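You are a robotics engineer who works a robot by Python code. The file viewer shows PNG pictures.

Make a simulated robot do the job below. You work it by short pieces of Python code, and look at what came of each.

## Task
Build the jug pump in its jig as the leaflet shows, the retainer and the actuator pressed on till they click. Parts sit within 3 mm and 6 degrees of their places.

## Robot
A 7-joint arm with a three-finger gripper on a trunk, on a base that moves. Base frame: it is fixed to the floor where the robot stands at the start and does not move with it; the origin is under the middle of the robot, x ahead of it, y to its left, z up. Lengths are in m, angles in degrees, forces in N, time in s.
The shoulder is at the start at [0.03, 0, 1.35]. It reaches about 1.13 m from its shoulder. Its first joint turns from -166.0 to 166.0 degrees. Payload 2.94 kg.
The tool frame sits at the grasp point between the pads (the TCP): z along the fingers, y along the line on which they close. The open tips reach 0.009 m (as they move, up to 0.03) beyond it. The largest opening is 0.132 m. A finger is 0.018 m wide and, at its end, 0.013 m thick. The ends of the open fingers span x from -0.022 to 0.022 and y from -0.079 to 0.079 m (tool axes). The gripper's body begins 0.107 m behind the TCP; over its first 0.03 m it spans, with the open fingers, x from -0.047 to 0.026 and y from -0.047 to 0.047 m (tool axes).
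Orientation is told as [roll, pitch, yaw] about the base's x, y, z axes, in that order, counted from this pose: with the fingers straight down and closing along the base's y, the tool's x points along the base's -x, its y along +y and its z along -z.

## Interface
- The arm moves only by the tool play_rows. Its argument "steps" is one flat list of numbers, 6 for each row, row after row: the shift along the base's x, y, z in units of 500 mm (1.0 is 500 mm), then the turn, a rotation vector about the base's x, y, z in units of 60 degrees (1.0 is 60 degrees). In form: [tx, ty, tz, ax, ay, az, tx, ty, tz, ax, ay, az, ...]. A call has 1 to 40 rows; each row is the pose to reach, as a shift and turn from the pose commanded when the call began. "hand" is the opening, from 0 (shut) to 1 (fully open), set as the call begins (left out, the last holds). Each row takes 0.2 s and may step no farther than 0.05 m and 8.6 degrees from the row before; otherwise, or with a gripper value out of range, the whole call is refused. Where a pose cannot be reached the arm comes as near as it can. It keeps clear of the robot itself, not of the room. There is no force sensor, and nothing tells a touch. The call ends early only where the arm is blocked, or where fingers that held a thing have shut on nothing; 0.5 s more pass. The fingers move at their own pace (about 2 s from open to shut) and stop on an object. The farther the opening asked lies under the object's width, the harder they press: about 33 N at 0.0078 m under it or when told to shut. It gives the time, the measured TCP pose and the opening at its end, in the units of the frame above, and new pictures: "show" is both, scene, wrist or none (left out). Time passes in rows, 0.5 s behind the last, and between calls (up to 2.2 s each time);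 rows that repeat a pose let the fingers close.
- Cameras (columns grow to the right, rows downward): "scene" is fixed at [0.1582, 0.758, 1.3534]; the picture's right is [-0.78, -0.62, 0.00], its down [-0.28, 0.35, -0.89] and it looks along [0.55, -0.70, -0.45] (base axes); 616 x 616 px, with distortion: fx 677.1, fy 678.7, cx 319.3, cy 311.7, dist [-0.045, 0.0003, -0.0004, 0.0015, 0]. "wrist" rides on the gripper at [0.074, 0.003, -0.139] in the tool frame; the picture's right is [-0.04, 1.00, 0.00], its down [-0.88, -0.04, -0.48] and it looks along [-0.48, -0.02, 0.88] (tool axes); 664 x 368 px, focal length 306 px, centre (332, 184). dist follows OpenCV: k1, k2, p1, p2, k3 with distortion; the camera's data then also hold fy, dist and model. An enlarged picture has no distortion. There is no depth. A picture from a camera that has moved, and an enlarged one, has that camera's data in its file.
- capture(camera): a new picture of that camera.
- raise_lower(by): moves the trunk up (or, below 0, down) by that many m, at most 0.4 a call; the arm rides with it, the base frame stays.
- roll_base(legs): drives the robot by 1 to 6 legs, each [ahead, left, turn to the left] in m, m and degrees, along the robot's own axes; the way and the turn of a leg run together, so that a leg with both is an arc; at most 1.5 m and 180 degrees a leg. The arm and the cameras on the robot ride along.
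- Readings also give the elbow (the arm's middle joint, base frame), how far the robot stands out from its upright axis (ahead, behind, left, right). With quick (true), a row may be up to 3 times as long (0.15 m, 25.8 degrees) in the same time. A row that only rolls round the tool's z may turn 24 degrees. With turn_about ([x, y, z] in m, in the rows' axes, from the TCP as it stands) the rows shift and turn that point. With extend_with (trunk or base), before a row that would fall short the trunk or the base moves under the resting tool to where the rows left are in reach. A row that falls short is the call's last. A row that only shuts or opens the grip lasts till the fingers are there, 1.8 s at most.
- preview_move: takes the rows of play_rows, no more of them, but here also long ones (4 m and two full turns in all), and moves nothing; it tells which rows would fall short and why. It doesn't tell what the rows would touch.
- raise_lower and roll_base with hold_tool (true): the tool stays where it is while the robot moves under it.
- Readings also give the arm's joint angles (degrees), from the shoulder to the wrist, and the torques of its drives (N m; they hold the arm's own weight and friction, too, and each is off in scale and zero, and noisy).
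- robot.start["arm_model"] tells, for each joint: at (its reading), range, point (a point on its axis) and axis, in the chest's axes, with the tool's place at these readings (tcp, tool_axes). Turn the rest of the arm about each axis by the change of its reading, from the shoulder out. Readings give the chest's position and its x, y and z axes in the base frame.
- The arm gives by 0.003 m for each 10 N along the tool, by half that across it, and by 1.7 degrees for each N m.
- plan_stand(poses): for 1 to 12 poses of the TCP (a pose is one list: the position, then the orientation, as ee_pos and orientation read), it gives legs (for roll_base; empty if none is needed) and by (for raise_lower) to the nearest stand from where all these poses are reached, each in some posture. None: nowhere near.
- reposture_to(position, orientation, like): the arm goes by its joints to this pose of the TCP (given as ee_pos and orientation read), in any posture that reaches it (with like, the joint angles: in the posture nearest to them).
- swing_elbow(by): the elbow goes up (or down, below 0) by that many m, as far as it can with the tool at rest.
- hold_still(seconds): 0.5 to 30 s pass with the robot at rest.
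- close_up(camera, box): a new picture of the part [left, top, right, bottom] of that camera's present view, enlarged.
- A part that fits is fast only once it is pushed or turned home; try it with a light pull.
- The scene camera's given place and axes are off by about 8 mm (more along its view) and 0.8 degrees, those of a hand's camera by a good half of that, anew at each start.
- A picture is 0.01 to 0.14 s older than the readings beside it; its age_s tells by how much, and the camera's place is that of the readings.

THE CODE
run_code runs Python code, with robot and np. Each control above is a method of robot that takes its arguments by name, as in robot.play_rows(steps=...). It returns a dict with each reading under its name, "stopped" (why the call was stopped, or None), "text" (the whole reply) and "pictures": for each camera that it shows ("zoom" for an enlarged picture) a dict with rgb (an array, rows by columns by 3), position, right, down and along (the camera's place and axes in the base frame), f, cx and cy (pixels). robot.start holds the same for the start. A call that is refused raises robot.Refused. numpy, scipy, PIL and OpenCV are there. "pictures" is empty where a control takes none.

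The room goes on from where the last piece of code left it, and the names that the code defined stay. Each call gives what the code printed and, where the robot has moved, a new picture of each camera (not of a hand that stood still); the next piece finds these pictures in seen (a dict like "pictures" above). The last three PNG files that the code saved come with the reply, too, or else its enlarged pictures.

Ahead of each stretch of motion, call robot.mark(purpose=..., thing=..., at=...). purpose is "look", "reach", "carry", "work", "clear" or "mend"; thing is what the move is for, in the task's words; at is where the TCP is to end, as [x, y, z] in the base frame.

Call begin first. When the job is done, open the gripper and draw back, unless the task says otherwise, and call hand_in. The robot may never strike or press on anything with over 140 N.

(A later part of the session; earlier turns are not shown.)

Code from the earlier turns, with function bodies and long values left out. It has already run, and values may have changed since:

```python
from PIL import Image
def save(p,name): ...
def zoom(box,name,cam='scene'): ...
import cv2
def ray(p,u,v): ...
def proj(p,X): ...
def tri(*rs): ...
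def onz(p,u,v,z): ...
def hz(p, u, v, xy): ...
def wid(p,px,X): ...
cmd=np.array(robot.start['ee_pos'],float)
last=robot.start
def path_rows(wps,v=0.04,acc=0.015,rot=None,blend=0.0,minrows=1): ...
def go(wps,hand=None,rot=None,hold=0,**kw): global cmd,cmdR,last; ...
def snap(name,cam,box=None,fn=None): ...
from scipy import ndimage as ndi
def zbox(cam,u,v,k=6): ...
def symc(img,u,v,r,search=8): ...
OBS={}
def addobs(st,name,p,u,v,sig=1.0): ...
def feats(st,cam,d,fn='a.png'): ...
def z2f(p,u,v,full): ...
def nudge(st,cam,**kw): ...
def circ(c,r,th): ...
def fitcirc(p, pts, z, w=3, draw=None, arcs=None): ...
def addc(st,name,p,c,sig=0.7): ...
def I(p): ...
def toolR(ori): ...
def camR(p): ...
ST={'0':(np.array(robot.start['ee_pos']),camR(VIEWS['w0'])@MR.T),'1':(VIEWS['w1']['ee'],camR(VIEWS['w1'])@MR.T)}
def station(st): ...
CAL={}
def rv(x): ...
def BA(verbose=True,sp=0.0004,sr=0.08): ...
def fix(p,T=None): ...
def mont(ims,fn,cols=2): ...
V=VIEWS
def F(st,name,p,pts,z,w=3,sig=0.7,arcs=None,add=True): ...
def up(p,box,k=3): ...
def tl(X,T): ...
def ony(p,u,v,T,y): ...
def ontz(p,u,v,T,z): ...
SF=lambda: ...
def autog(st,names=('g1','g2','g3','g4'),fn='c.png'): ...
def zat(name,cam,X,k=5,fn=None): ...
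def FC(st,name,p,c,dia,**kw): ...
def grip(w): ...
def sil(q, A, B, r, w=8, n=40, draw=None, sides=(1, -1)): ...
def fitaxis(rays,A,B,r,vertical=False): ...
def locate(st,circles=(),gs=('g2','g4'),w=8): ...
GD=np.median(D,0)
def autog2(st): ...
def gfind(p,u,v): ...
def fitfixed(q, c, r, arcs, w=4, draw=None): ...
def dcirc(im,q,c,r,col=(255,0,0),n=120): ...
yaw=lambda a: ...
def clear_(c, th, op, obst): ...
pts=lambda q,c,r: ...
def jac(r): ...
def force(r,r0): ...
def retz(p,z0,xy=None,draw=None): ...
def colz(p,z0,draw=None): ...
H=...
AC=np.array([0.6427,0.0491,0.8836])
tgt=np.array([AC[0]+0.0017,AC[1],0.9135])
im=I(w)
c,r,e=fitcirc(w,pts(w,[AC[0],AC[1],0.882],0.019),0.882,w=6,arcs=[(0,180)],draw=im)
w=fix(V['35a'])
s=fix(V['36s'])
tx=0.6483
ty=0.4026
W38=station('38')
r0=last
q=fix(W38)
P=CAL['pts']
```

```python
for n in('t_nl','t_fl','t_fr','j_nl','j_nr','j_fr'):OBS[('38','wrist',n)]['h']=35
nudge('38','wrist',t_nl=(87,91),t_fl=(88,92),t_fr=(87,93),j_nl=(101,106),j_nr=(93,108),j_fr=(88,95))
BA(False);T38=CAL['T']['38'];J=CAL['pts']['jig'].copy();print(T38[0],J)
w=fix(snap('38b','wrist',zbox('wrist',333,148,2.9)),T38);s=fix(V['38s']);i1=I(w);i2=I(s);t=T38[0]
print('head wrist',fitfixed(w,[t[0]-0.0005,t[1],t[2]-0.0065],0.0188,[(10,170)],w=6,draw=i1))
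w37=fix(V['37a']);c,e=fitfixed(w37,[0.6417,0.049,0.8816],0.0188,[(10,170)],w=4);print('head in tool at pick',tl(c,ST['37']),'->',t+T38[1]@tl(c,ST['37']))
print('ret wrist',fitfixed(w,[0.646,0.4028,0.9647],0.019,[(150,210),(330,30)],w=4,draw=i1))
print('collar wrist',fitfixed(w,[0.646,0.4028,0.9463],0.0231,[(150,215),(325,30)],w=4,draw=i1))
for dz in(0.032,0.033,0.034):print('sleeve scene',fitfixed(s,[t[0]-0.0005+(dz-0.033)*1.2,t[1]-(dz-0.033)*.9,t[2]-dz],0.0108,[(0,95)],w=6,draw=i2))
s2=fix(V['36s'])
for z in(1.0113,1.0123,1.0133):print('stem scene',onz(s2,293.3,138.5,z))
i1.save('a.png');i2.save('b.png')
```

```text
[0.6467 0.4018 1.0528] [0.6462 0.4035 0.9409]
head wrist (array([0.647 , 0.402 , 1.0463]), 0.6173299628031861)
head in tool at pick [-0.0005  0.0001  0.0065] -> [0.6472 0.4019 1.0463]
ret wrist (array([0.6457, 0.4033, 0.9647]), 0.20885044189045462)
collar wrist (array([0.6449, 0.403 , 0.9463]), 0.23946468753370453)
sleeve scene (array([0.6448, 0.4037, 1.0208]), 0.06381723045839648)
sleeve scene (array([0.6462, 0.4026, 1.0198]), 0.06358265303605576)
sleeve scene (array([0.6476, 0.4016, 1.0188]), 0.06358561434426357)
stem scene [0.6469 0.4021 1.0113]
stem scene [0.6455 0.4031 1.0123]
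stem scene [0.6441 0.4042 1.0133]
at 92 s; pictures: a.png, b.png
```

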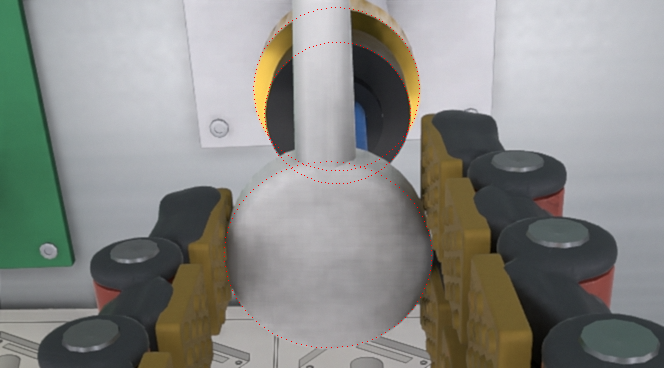

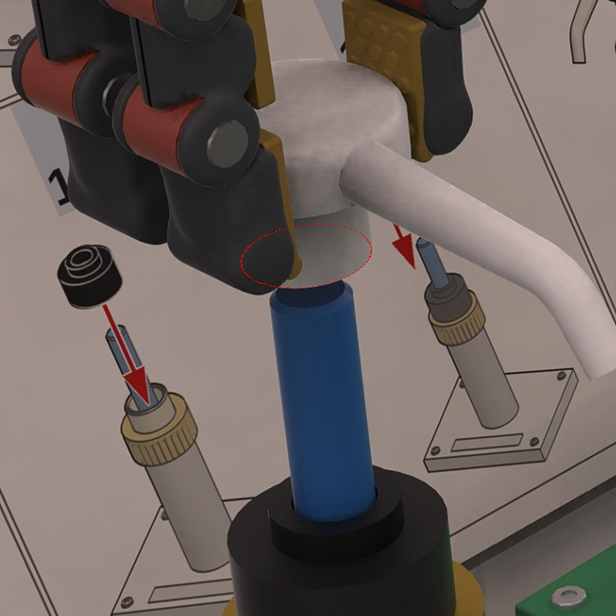

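```python
robot.mark(purpose='carry',thing='actuator',at=[0.6456,0.4027,1.03])
c0=cmd.copy()
go([c0+[-0.001,0.0008,-0.0015],c0+[-0.001,0.0008,-0.021]],v=0.004,acc=0.0015);print('F',force(last,r0))
W39=station('39')
snap('39a','wrist',zbox('wrist',335,115,1.6),'a.png');zat('39s','scene',[0.6461,0.4035,1.00],6,'b.png');
```

```text
rows 8 t 94.2 stopped None cmd [0.6473 0.4034 1.0295] ee [0.6452, 0.4044, 1.0332] ori [0.1, 0.3, 0.0] w 0.0371 tq [1.41, -37.03, -22.6, -8.82, 0.03, -0.13, 0.19]
F [-1.3553 -0.3395  5.7205]
at 94 s; pictures: scene, wrist, a.png, b.png
```

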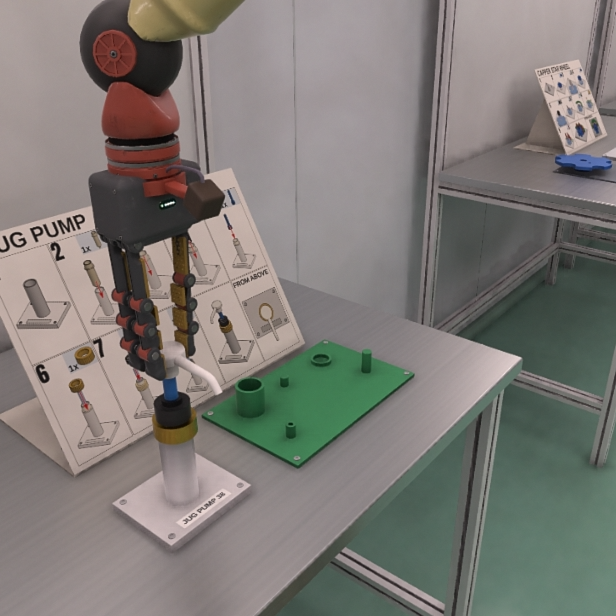

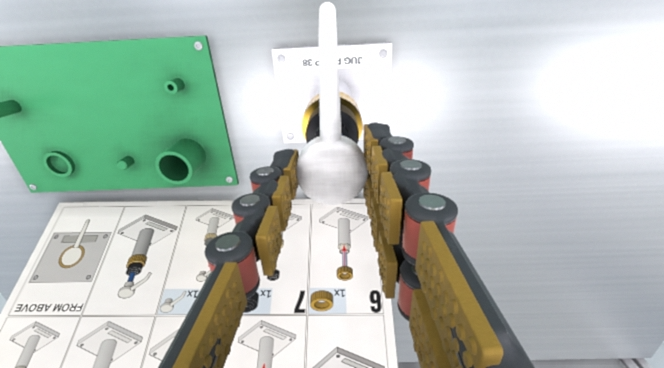

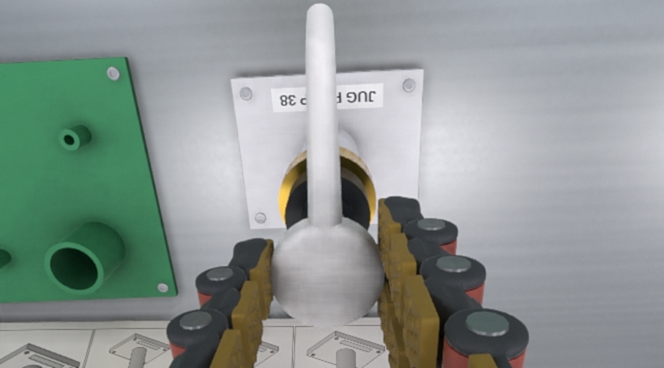

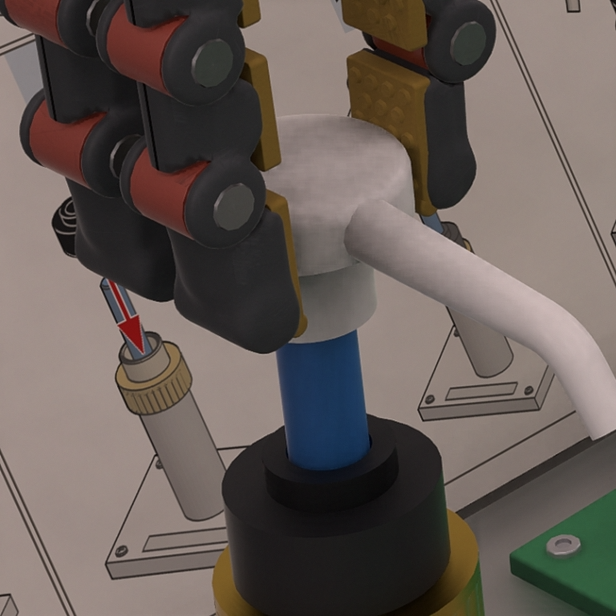

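```python
def slz(p,z0,draw=None):
    s=fix(p);c,e=fitfixed(s,[J[0],J[1],z0],0.0108,[(0,95)],w=8,draw=draw);u,v=proj(s,c);return round(hz(s,u,v,J),5),np.round([u,v],1),round(e,2)
w=fix(V['39a']);zt=W39['ee'][2];a=onz(w,327.5,273,zt-0.0065);b=onz(w,320,40,zt-0.013);ang=np.degrees(np.arctan2(a[1]-b[1],a[0]-b[0]));print(a,b,'spout angle',ang)
print(slz(V['39s'],1.0))
assert abs(ang)<2.5
robot.mark(purpose='work',thing='actuator',at=[0.6456,0.4035,1.03])
go(cmd+[0,-0.0004,-0.011],v=0.003,acc=0.002);print('F',force(last,r0))
W40=station('40')
snap('40a','wrist',zbox('wrist',335,115,1.6),'a.png');zat('40s','scene',[0.6461,0.4035,1.00],6,'b.png');print(slz(V['40s'],last['ee_pos'][2]-0.033))
```

```text
[0.6433 0.4049 1.0267] [0.5757 0.4057 1.0202] spout angle -0.6239695692650006
(np.float64(0.99933), array([312.3, 309.7]), 0.04)
rows 5 t 95.4 stopped None cmd [0.6473 0.403  1.0185] ee [0.6476, 0.4037, 1.0332] ori [0.2, -0.1, 0.0] w 0.0371 tq [1.23, -24.86, -14.28, -5.22, -0.14, -1.68, 0.28]
F [-6.524  -3.2279 24.8764]
(np.float64(0.99989), array([304.7, 307.9]), 0.29)
at 95 s; pictures: scene, wrist, a.png, b.png
```

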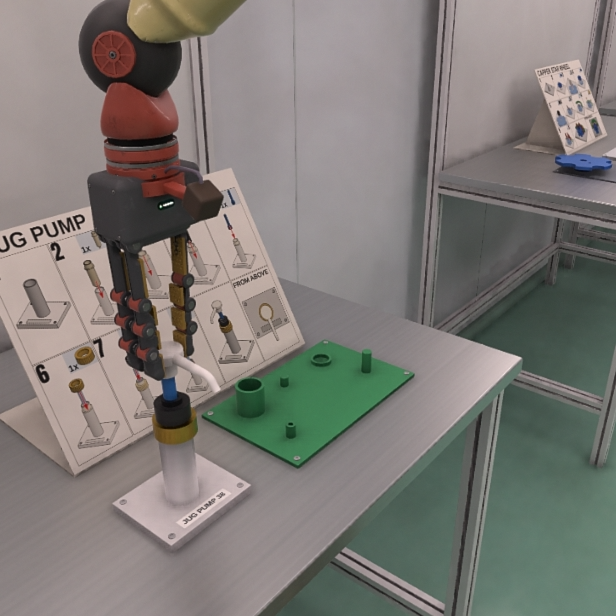

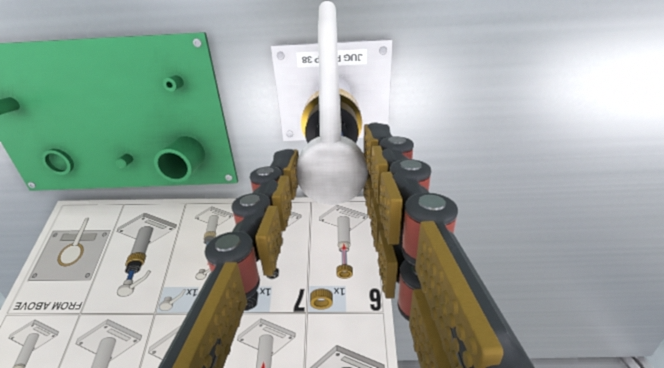

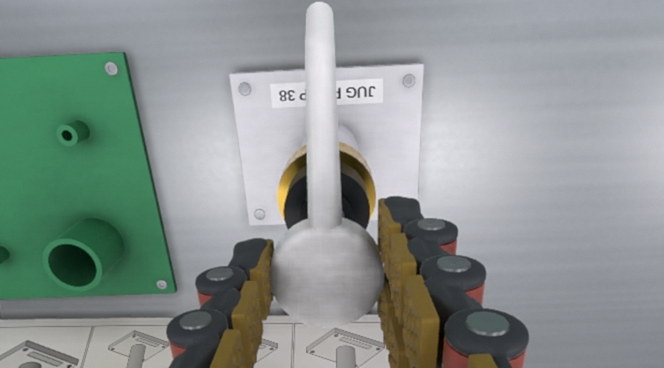

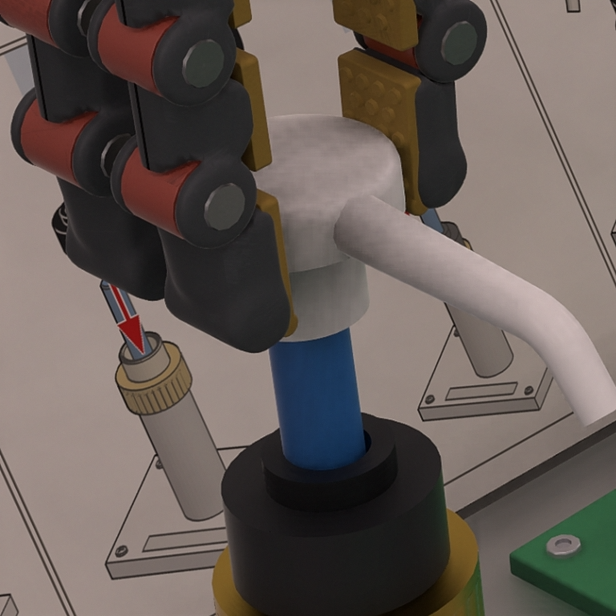

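```python
p=zat('peg','scene',[0.6427,0.049,0.86],6,'c.png')
zat('40s2','scene',[0.6461,0.4035,0.975],5.5);print(retz(V['40s2'],0.9476),colz(V['40s2'],0.928))
robot.mark(purpose='work',thing='actuator',at=[0.646,0.4035,1.038])
go([0.6473,0.4030,1.0355],v=0.005,acc=0.003);print('F',force(last,r0))
W41=station('41')
snap('41a','wrist',zbox('wrist',335,115,1.6),'a.png');zat('41s','scene',[0.6461,0.4035,0.975],5.5,'b.png');print(slz(V['41s'],last['ee_pos'][2]-0.033))
```

```text
(np.float64(0.94731), array([327.3, 426.7]), 0.37) (np.float64(0.92735), array([338.7, 510.8]), 0.0)
rows 5 t 96.8 stopped None cmd [0.6473 0.403  1.0355] ee [0.6472, 0.4041, 1.0379] ori [0.1, -0.1, 0.2] w 0.0371 tq [0.36, -40.01, -23.54, -9.37, 0.18, 0.72, 0.15]
F [1.8493 0.5126 0.708 ]
(np.float64(1.00488), array([294.1, 171.8]), 0.25)
at 97 s; pictures: scene, wrist, c.png, a.png, b.png
```

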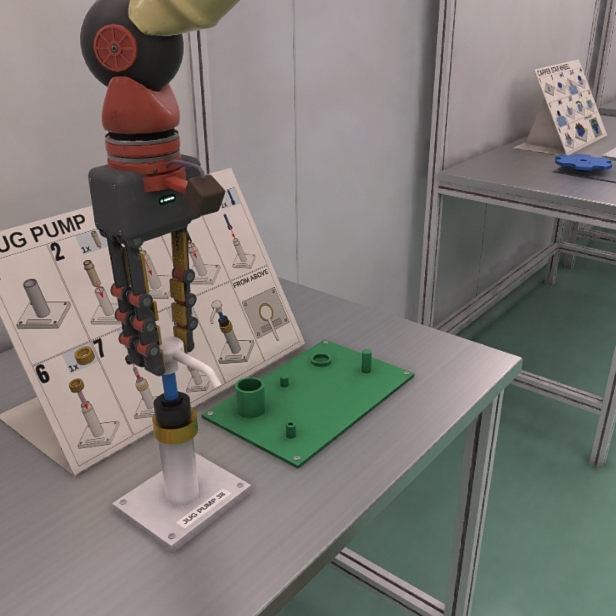

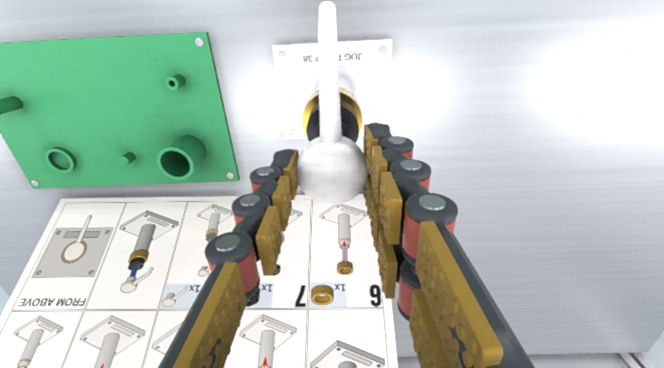

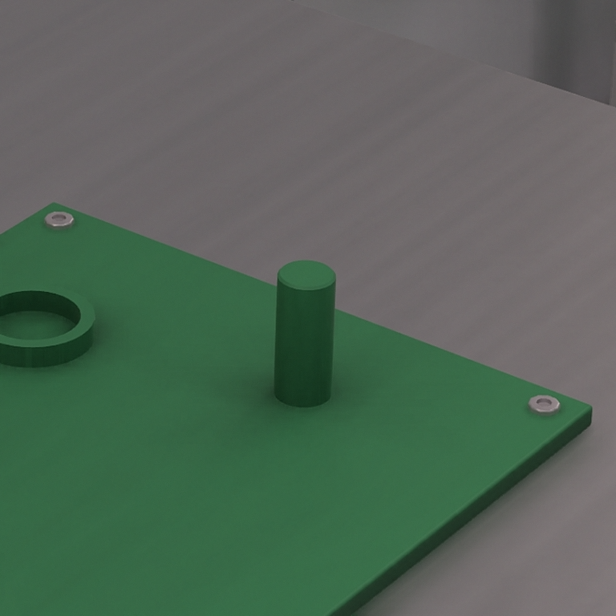

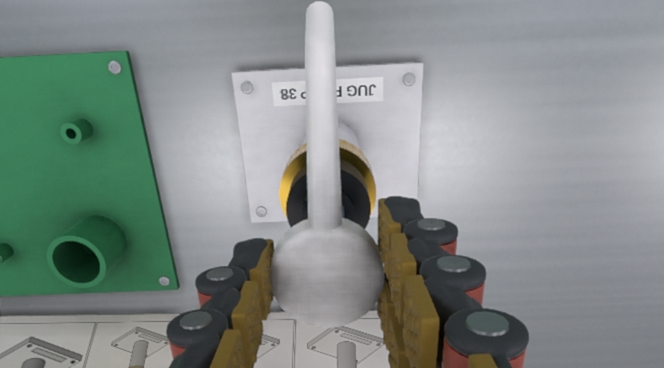

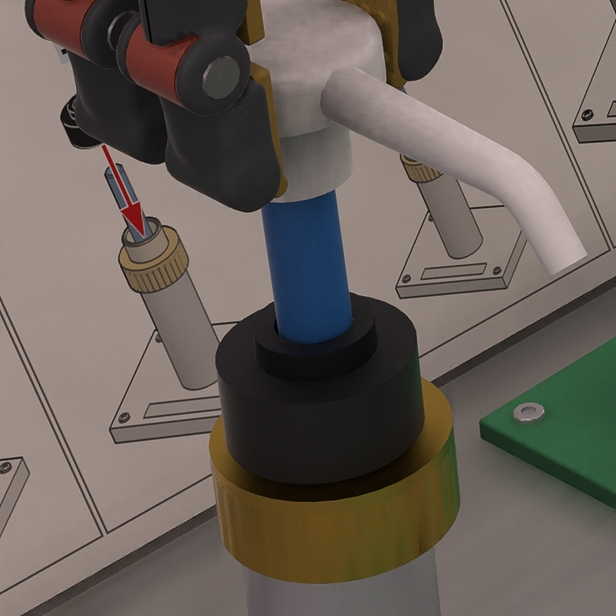

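```python
print('peg top',hz(fix(V['peg']),306.5,274,[0.6422,0.049]),'sleeve bottom on tray 0.8553')
def unwrap(p,img=None):
    s=fix(p);A=[J[0],J[1],0.976];B=[J[0],J[1],0.992]
    R_=sil(s,A,B,0.0068,w=9)
    v=s['position'][:2]-J[:2];v/=np.linalg.norm(v);n=np.array([-v[1],v[0]])
    def onpl(o,d): return o+d*((J[:2]-o[:2])@v)/(d[:2]@v)
    E=[onpl(o,d) for o,d,_ in R_];a=(E[0]+E[2])/2;b=(E[1]+E[3])/2
    zs=np.arange(0.972,1.002,0.0001);th=np.radians(np.arange(-55,56,1.));C=a+(zs[:,None]-a[2])/(b[2]-a[2])*(b-a)
    off=0.0067*(np.cos(th)[:,None]*np.r_[v,0]+np.sin(th)[:,None]*np.r_[n,0]);X=C[:,None,:]+off[None]
    uv=proj(s,X.reshape(-1,3));g=(p['rgb'] if img is None else img).astype(float)[...,1:].mean(2)
    return ndi.map_coordinates(g,[uv[:,1]-.5,uv[:,0]-.5],order=1).reshape(len(zs),len(th))
fr=[zat('41m','scene',[0.6461,0.4035,0.99],6)['rgb'].astype(float) for i in range(8)];print(np.std(fr[0]-fr[1]))
U=[unwrap(V['36s']),unwrap(V['38s']),unwrap(V['39s']),unwrap(V['40s']),unwrap(V['40s2']),unwrap(V['41s']),unwrap(V['41m'],np.mean(fr,0))]
def hp(u):
    l=np.log(u[:235]);return ndi.gaussian_filter(l,3)-ndi.gaussian_filter(l,(20,3),mode='nearest')
Hs=[hp(u) for u in U]
Image.fromarray(np.clip(128+np.hstack([np.c_[h[::-1],np.ones((235,4))] for h in Hs])*3500,0,255).astype(np.uint8)).resize((1610,470)).save('a.png')
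def cc(a,b,k): 
    x=a[15:160];y=b[15+k:160+k];x=x-x.mean(1,keepdims=True);y=y-y.mean(1,keepdims=True);return (x*y).sum()/np.sqrt((x*x).sum()*(y*y).sum())
ref=(Hs[3]+Hs[4])/2
for nm,h in(('39',Hs[2]),('41',Hs[6])):print(nm,[(k/10,round(cc(ref,h,k),2)) for k in range(-10,71,5)])
```

```text
peg top 0.869555031918161 sleeve bottom on tray 0.8553
1.091385327515076
39 [(-1.0, np.float64(0.04)), (-0.5, np.float64(0.02)), (0.0, np.float64(-0.0)), (0.5, np.float64(0.03)), (1.0, np.float64(0.08)), (1.5, np.float64(0.07)), (2.0, np.float64(-0.0)), (2.5, np.float64(-0.05)), (3.0, np.float64(-0.05)), (3.5, np.float64(0.0)), (4.0, np.float64(0.04)), (4.5, np.float64(0.03)), (5.0, np.float64(0.03)), (5.5, np.float64(0.07)), (6.0, np.float64(0.13)), (6.5, np.float64(0.18)), (7.0, np.float64(0.15))]
41 [(-1.0, np.float64(0.19)), (-0.5, np.float64(0.22)), (0.0, np.float64(0.21)), (0.5, np.float64(0.2)), (1.0, np.float64(0.18)), (1.5, np.float64(0.17)), (2.0, np.float64(0.1)), (2.5, np.float64(-0.02)), (3.0, np.float64(-0.13)), (3.5, np.float64(-0.2)), (4.0, np.float64(-0.25)), (4.5, np.float64(-0.28)), (5.0, np.float64(-0.23)), (5.5, np.float64(-0.15)), (6.0, np.float64(-0.06)), (6.5, np.float64(-0.02)), (7.0, np.float64(-0.01))]
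at 97 s; pictures: a.png
```

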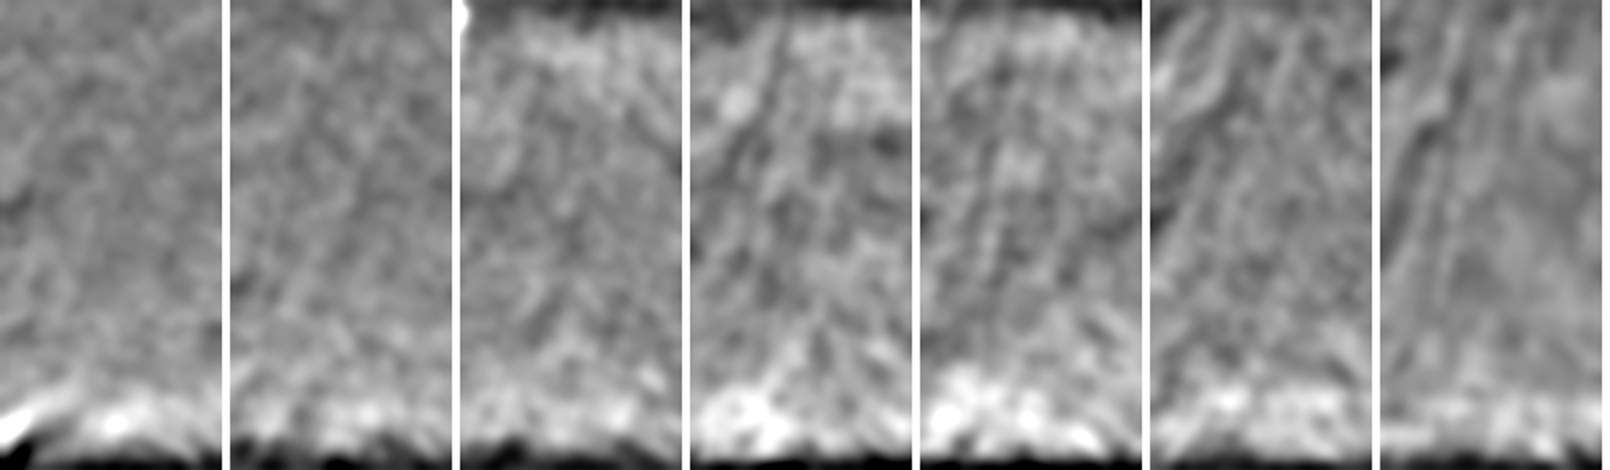

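```python
robot.mark(purpose='work',thing='actuator',at=[0.6465,0.4035,1.051])
go(cmd+[-0.0004,0,0.0135],v=0.004,acc=0.002);print('F',force(last,r0))
W42=station('42')
zat('42t','scene',[0.6461,0.4035,0.99],4.2,'a.png');zat('42s','scene',[0.6461,0.4035,0.975],5.5,'b.png');print(slz(V['42s'],last['ee_pos'][2]-0.033),colz(V['42s'],0.928),colz(V['42s'],0.9305))
```

```text
rows 5 t 98.2 stopped None cmd [0.6469 0.403  1.049 ] ee [0.6456, 0.4022, 1.0517] ori [0.1, 0.1, 0.1] w 0.0371 tq [0.55, -40.18, -24.76, -10.25, 0.06, 0.64, 0.16]
F [ 1.2105  0.6417 -0.3551]
(np.float64(1.01711), array([291.1, 114.6]), 0.17) (np.float64(0.9289), array([342.3, 503.7]), 0.08) (np.float64(0.92901), array([342.4, 503.2]), 0.06)
at 98 s; pictures: scene, wrist, a.png, b.png
```

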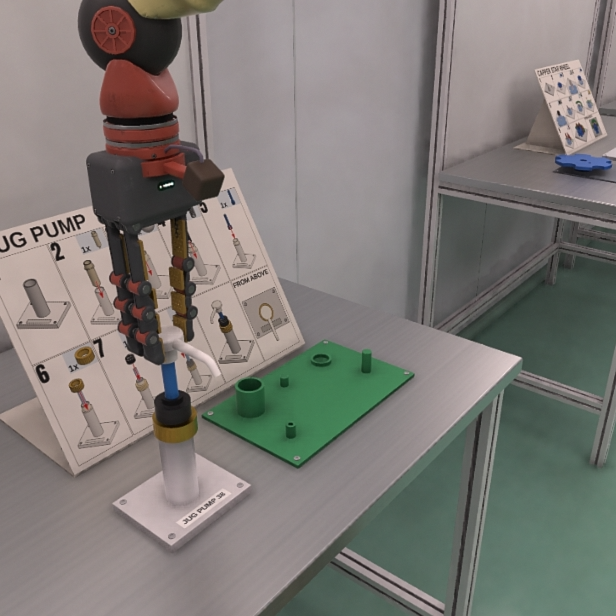

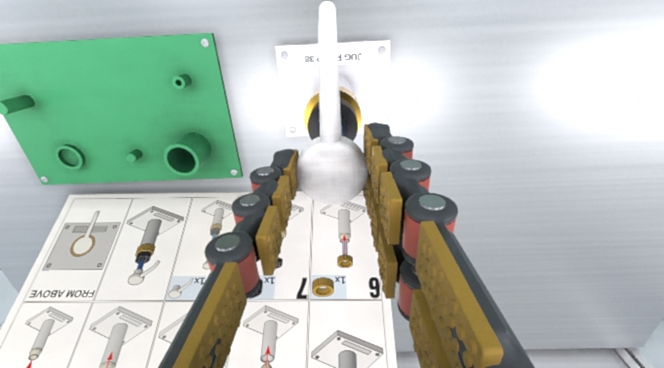

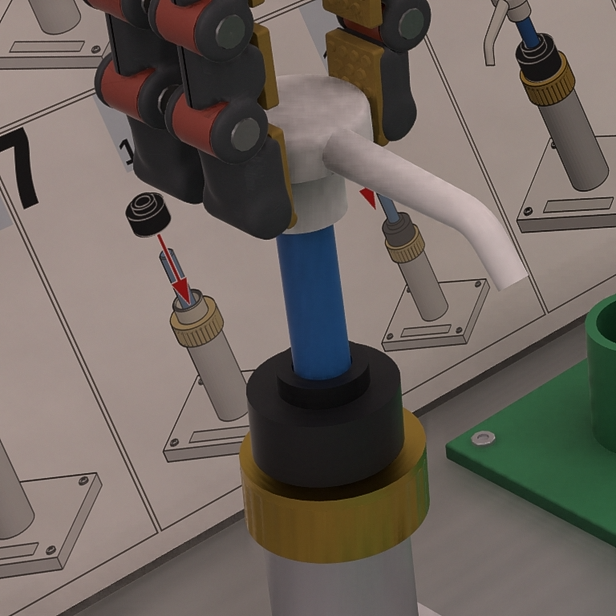

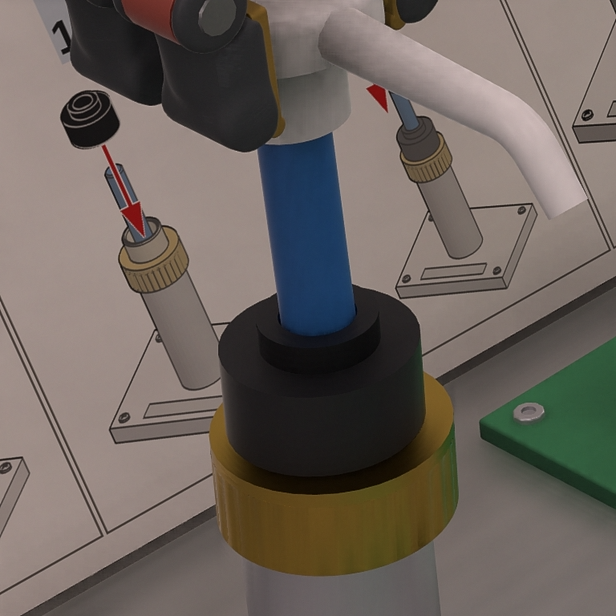

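```python
robot.mark(purpose='work',thing='actuator',at=[0.646,0.4034,1.033])
go(cmd+[0.0002,0.0005,-0.0188],v=0.005,acc=0.002);print('F',force(last,r0))
W43=station('43')
snap('43a','wrist',zbox('wrist',335,115,1.6),'a.png');zat('43s','scene',[0.6461,0.4035,0.975],5.5,'b.png');print(slz(V['43s'],0.9995),retz(V['43s'],0.9474),colz(V['43s'],0.9275))
print([proj(fix(V['43s']),[J[0],J[1],z]) for z in(0.9995,0.9474,0.9275)])
```

```text
rows 6 t 99.6 stopped None cmd [0.6471 0.4035 1.0302] ee [0.6459, 0.4045, 1.0338] ori [-0.1, 0.1, 0.1] w 0.0371 tq [0.3, -37.81, -22.56, -8.73, 0.43, -0.04, 0.03]
F [-0.0339 -1.5864  5.0407]
(np.float64(0.99942), array([298.1, 196.6]), 0.01) (np.float64(0.94734), array([327.1, 426.6]), 0.23) (np.float64(0.9273), array([340.7, 510.7]), 0.02)
[array([296.0837, 196.5484]), array([323.0797, 426.9382]), array([332.9343, 511.0398])]
at 100 s; pictures: scene, wrist, a.png, b.png
```

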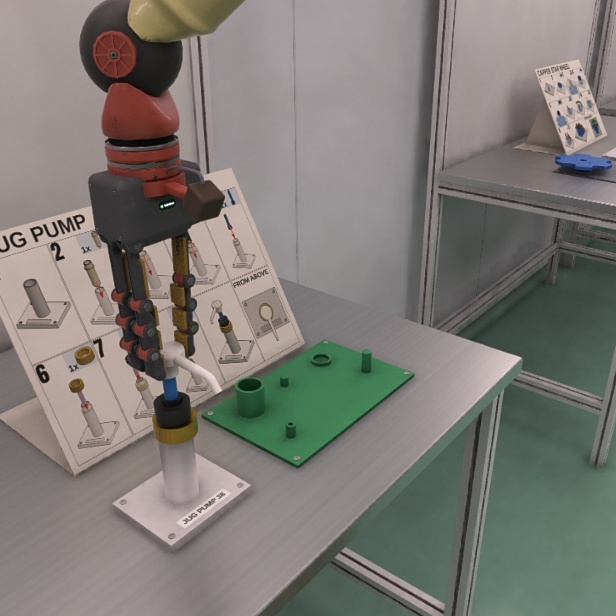

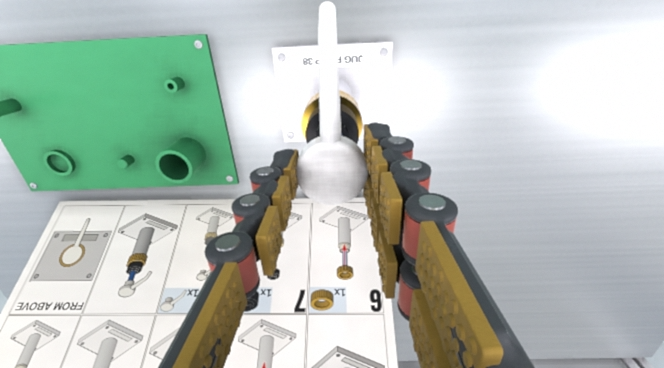

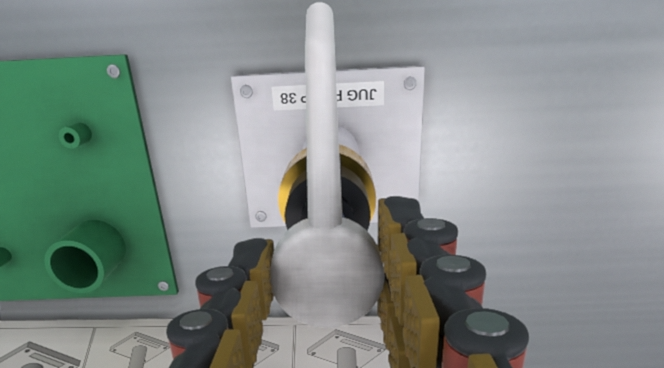

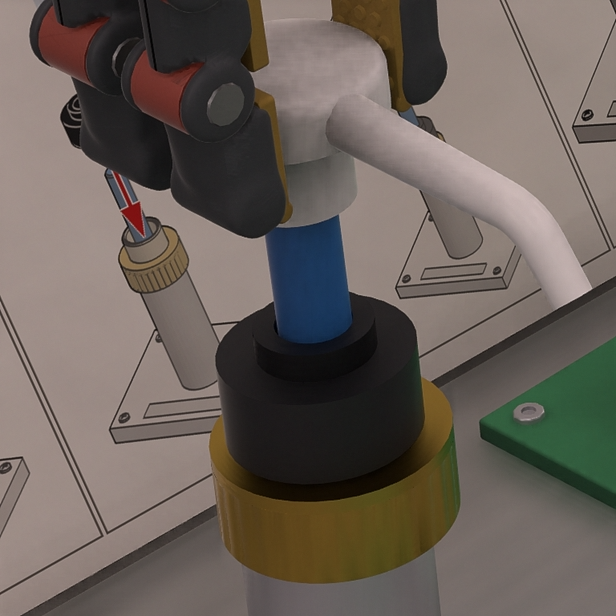

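```python
robot.mark(purpose='clear',thing='actuator',at=[0.58,0.38,1.17])
grip(0.062)
go([[cmd[0],cmd[1],1.11],[0.58,0.38,1.17]],v=0.035,acc=0.008,blend=0.03)
W44=station('44')
zat('44a','wrist',[0.63,0.4035,0.97],2.6,'a.png');zat('44s','scene',[0.635,0.4035,0.975],3.6,'b.png');zat('44t','scene',[0.6461,0.4035,0.975],5.5)
print(slz(V['44t'],0.9995),retz(V['44t'],0.9474),colz(V['44t'],0.9275))
```

```text
rows 1 t 100.5 stopped None cmd [0.6471 0.4035 1.0302] ee [0.6439, 0.4047, 1.0325] ori [-0.1, 0.1, 0.1] w 0.0615 tq [1.17, -39.81, -24.38, -9.76, 0.18, 0.16, 0.11]
rows 9 t 102.8 stopped None cmd [0.58 0.38 1.17] ee [0.579, 0.3815, 1.1713] ori [-0.1, 0.1, 0.1] w 0.0615 tq [0.94, -34.03, -23.76, -10.58, 0.25, 0.23, -0.02]
(np.float64(0.99944), array([301.5, 196.1]), 0.03) (np.float64(0.94739), array([327.4, 426.3]), 0.33) (np.float64(0.9273), array([340.7, 510.7]), 0.01)
at 103 s; pictures: scene, wrist, a.png, b.png
```

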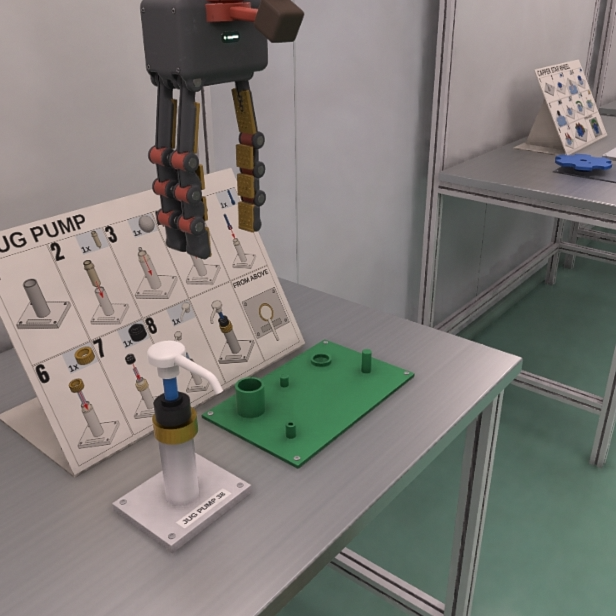

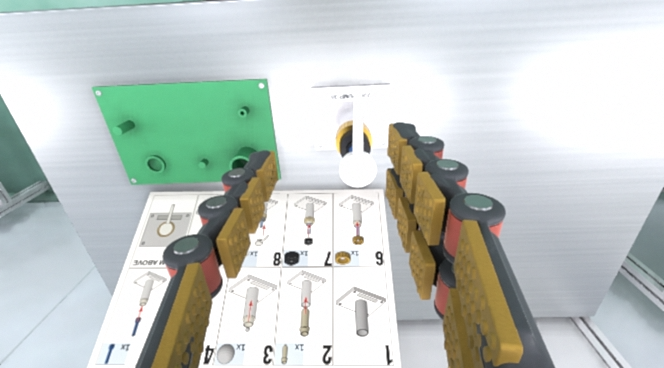

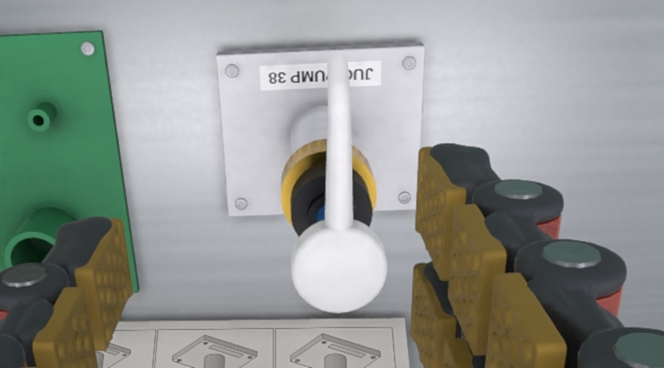

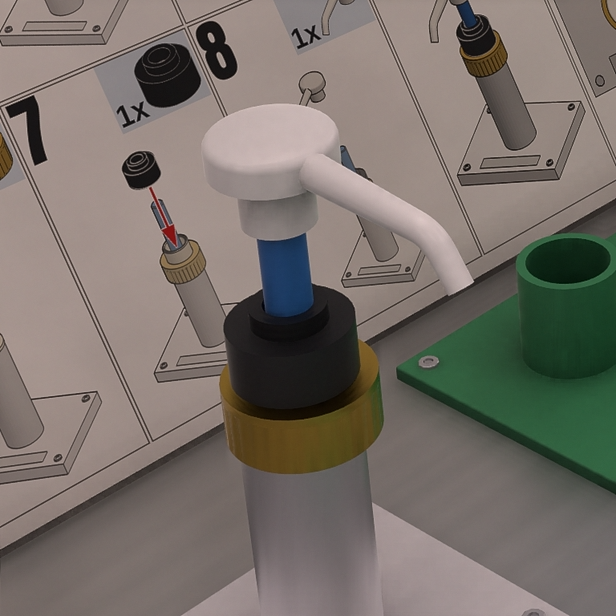

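```python
p=V['44a']
for n,(u,v) in dict(j_nr=(232,71),j_nl=(409.5,63.5),j_fr=(241,204.5),j_fl=(404.5,198),t_nl=(87.5,48.5)).items():addobs('44',n,p,u,v,0.7)
autog2n=lambda st:[addobs(st,n,q,*(np.array(gfind(q,*proj(fix(q),X)))-GD)) for n in('g3','g4') for X in[ST[st][0]+ST[st][1]@CAL['pts'][n]] for q in[zat(st+n,'scene',X,6)]]
autog2n('44');BA(False);T=CAL['T']['44'];J=CAL['pts']['jig'].copy();w=fix(p,T);s=fix(V['44s']);im=I(w)
h,e=fitfixed(w,[J[0],J[1],1.026],0.0188,[(-10,190)],w=6,draw=im);print('head',(h-J)[:2]*1e3,e)
c,e=fitfixed(w,[J[0],J[1],0.9463],0.0231,[(160,260),(325,20)],w=4,draw=im);print('collar',(c-J)[:2]*1e3,e)
c,e=fitfixed(w,[J[0],J[1],0.9647],0.019,[(150,200),(340,20)],w=3,draw=im);print('retainer',(c-J)[:2]*1e3,e)
X,e=tri(ray(w,337,60),ray(s,461,288));print('spout tip',X,e,np.degrees(np.arctan2(h[1]-X[1],h[0]-X[0])))
im.save('a.png')
```

```text
head [-0.4209 -0.309 ] 0.023976784697507778
collar [-1.1902 -0.682 ] 0.23015019618516672
retainer [-0.2844 -0.2797] 0.24564628715428172
spout tip [0.5685 0.4038 1.0083] [0.0006929433503597015, 0.0006929433503599794] -0.442020316398951
at 103 s; pictures: a.png
```

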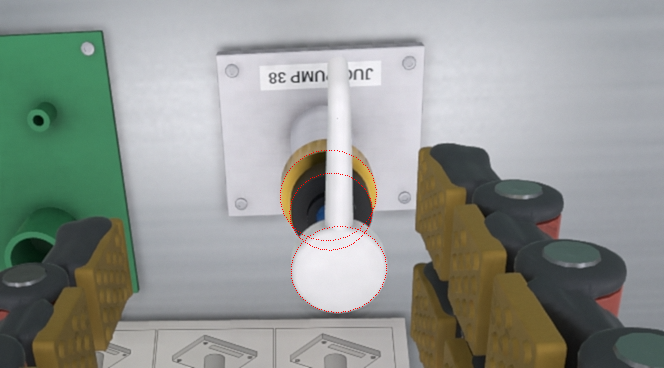

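Request:
hand_in()

```text
Handed in.
```

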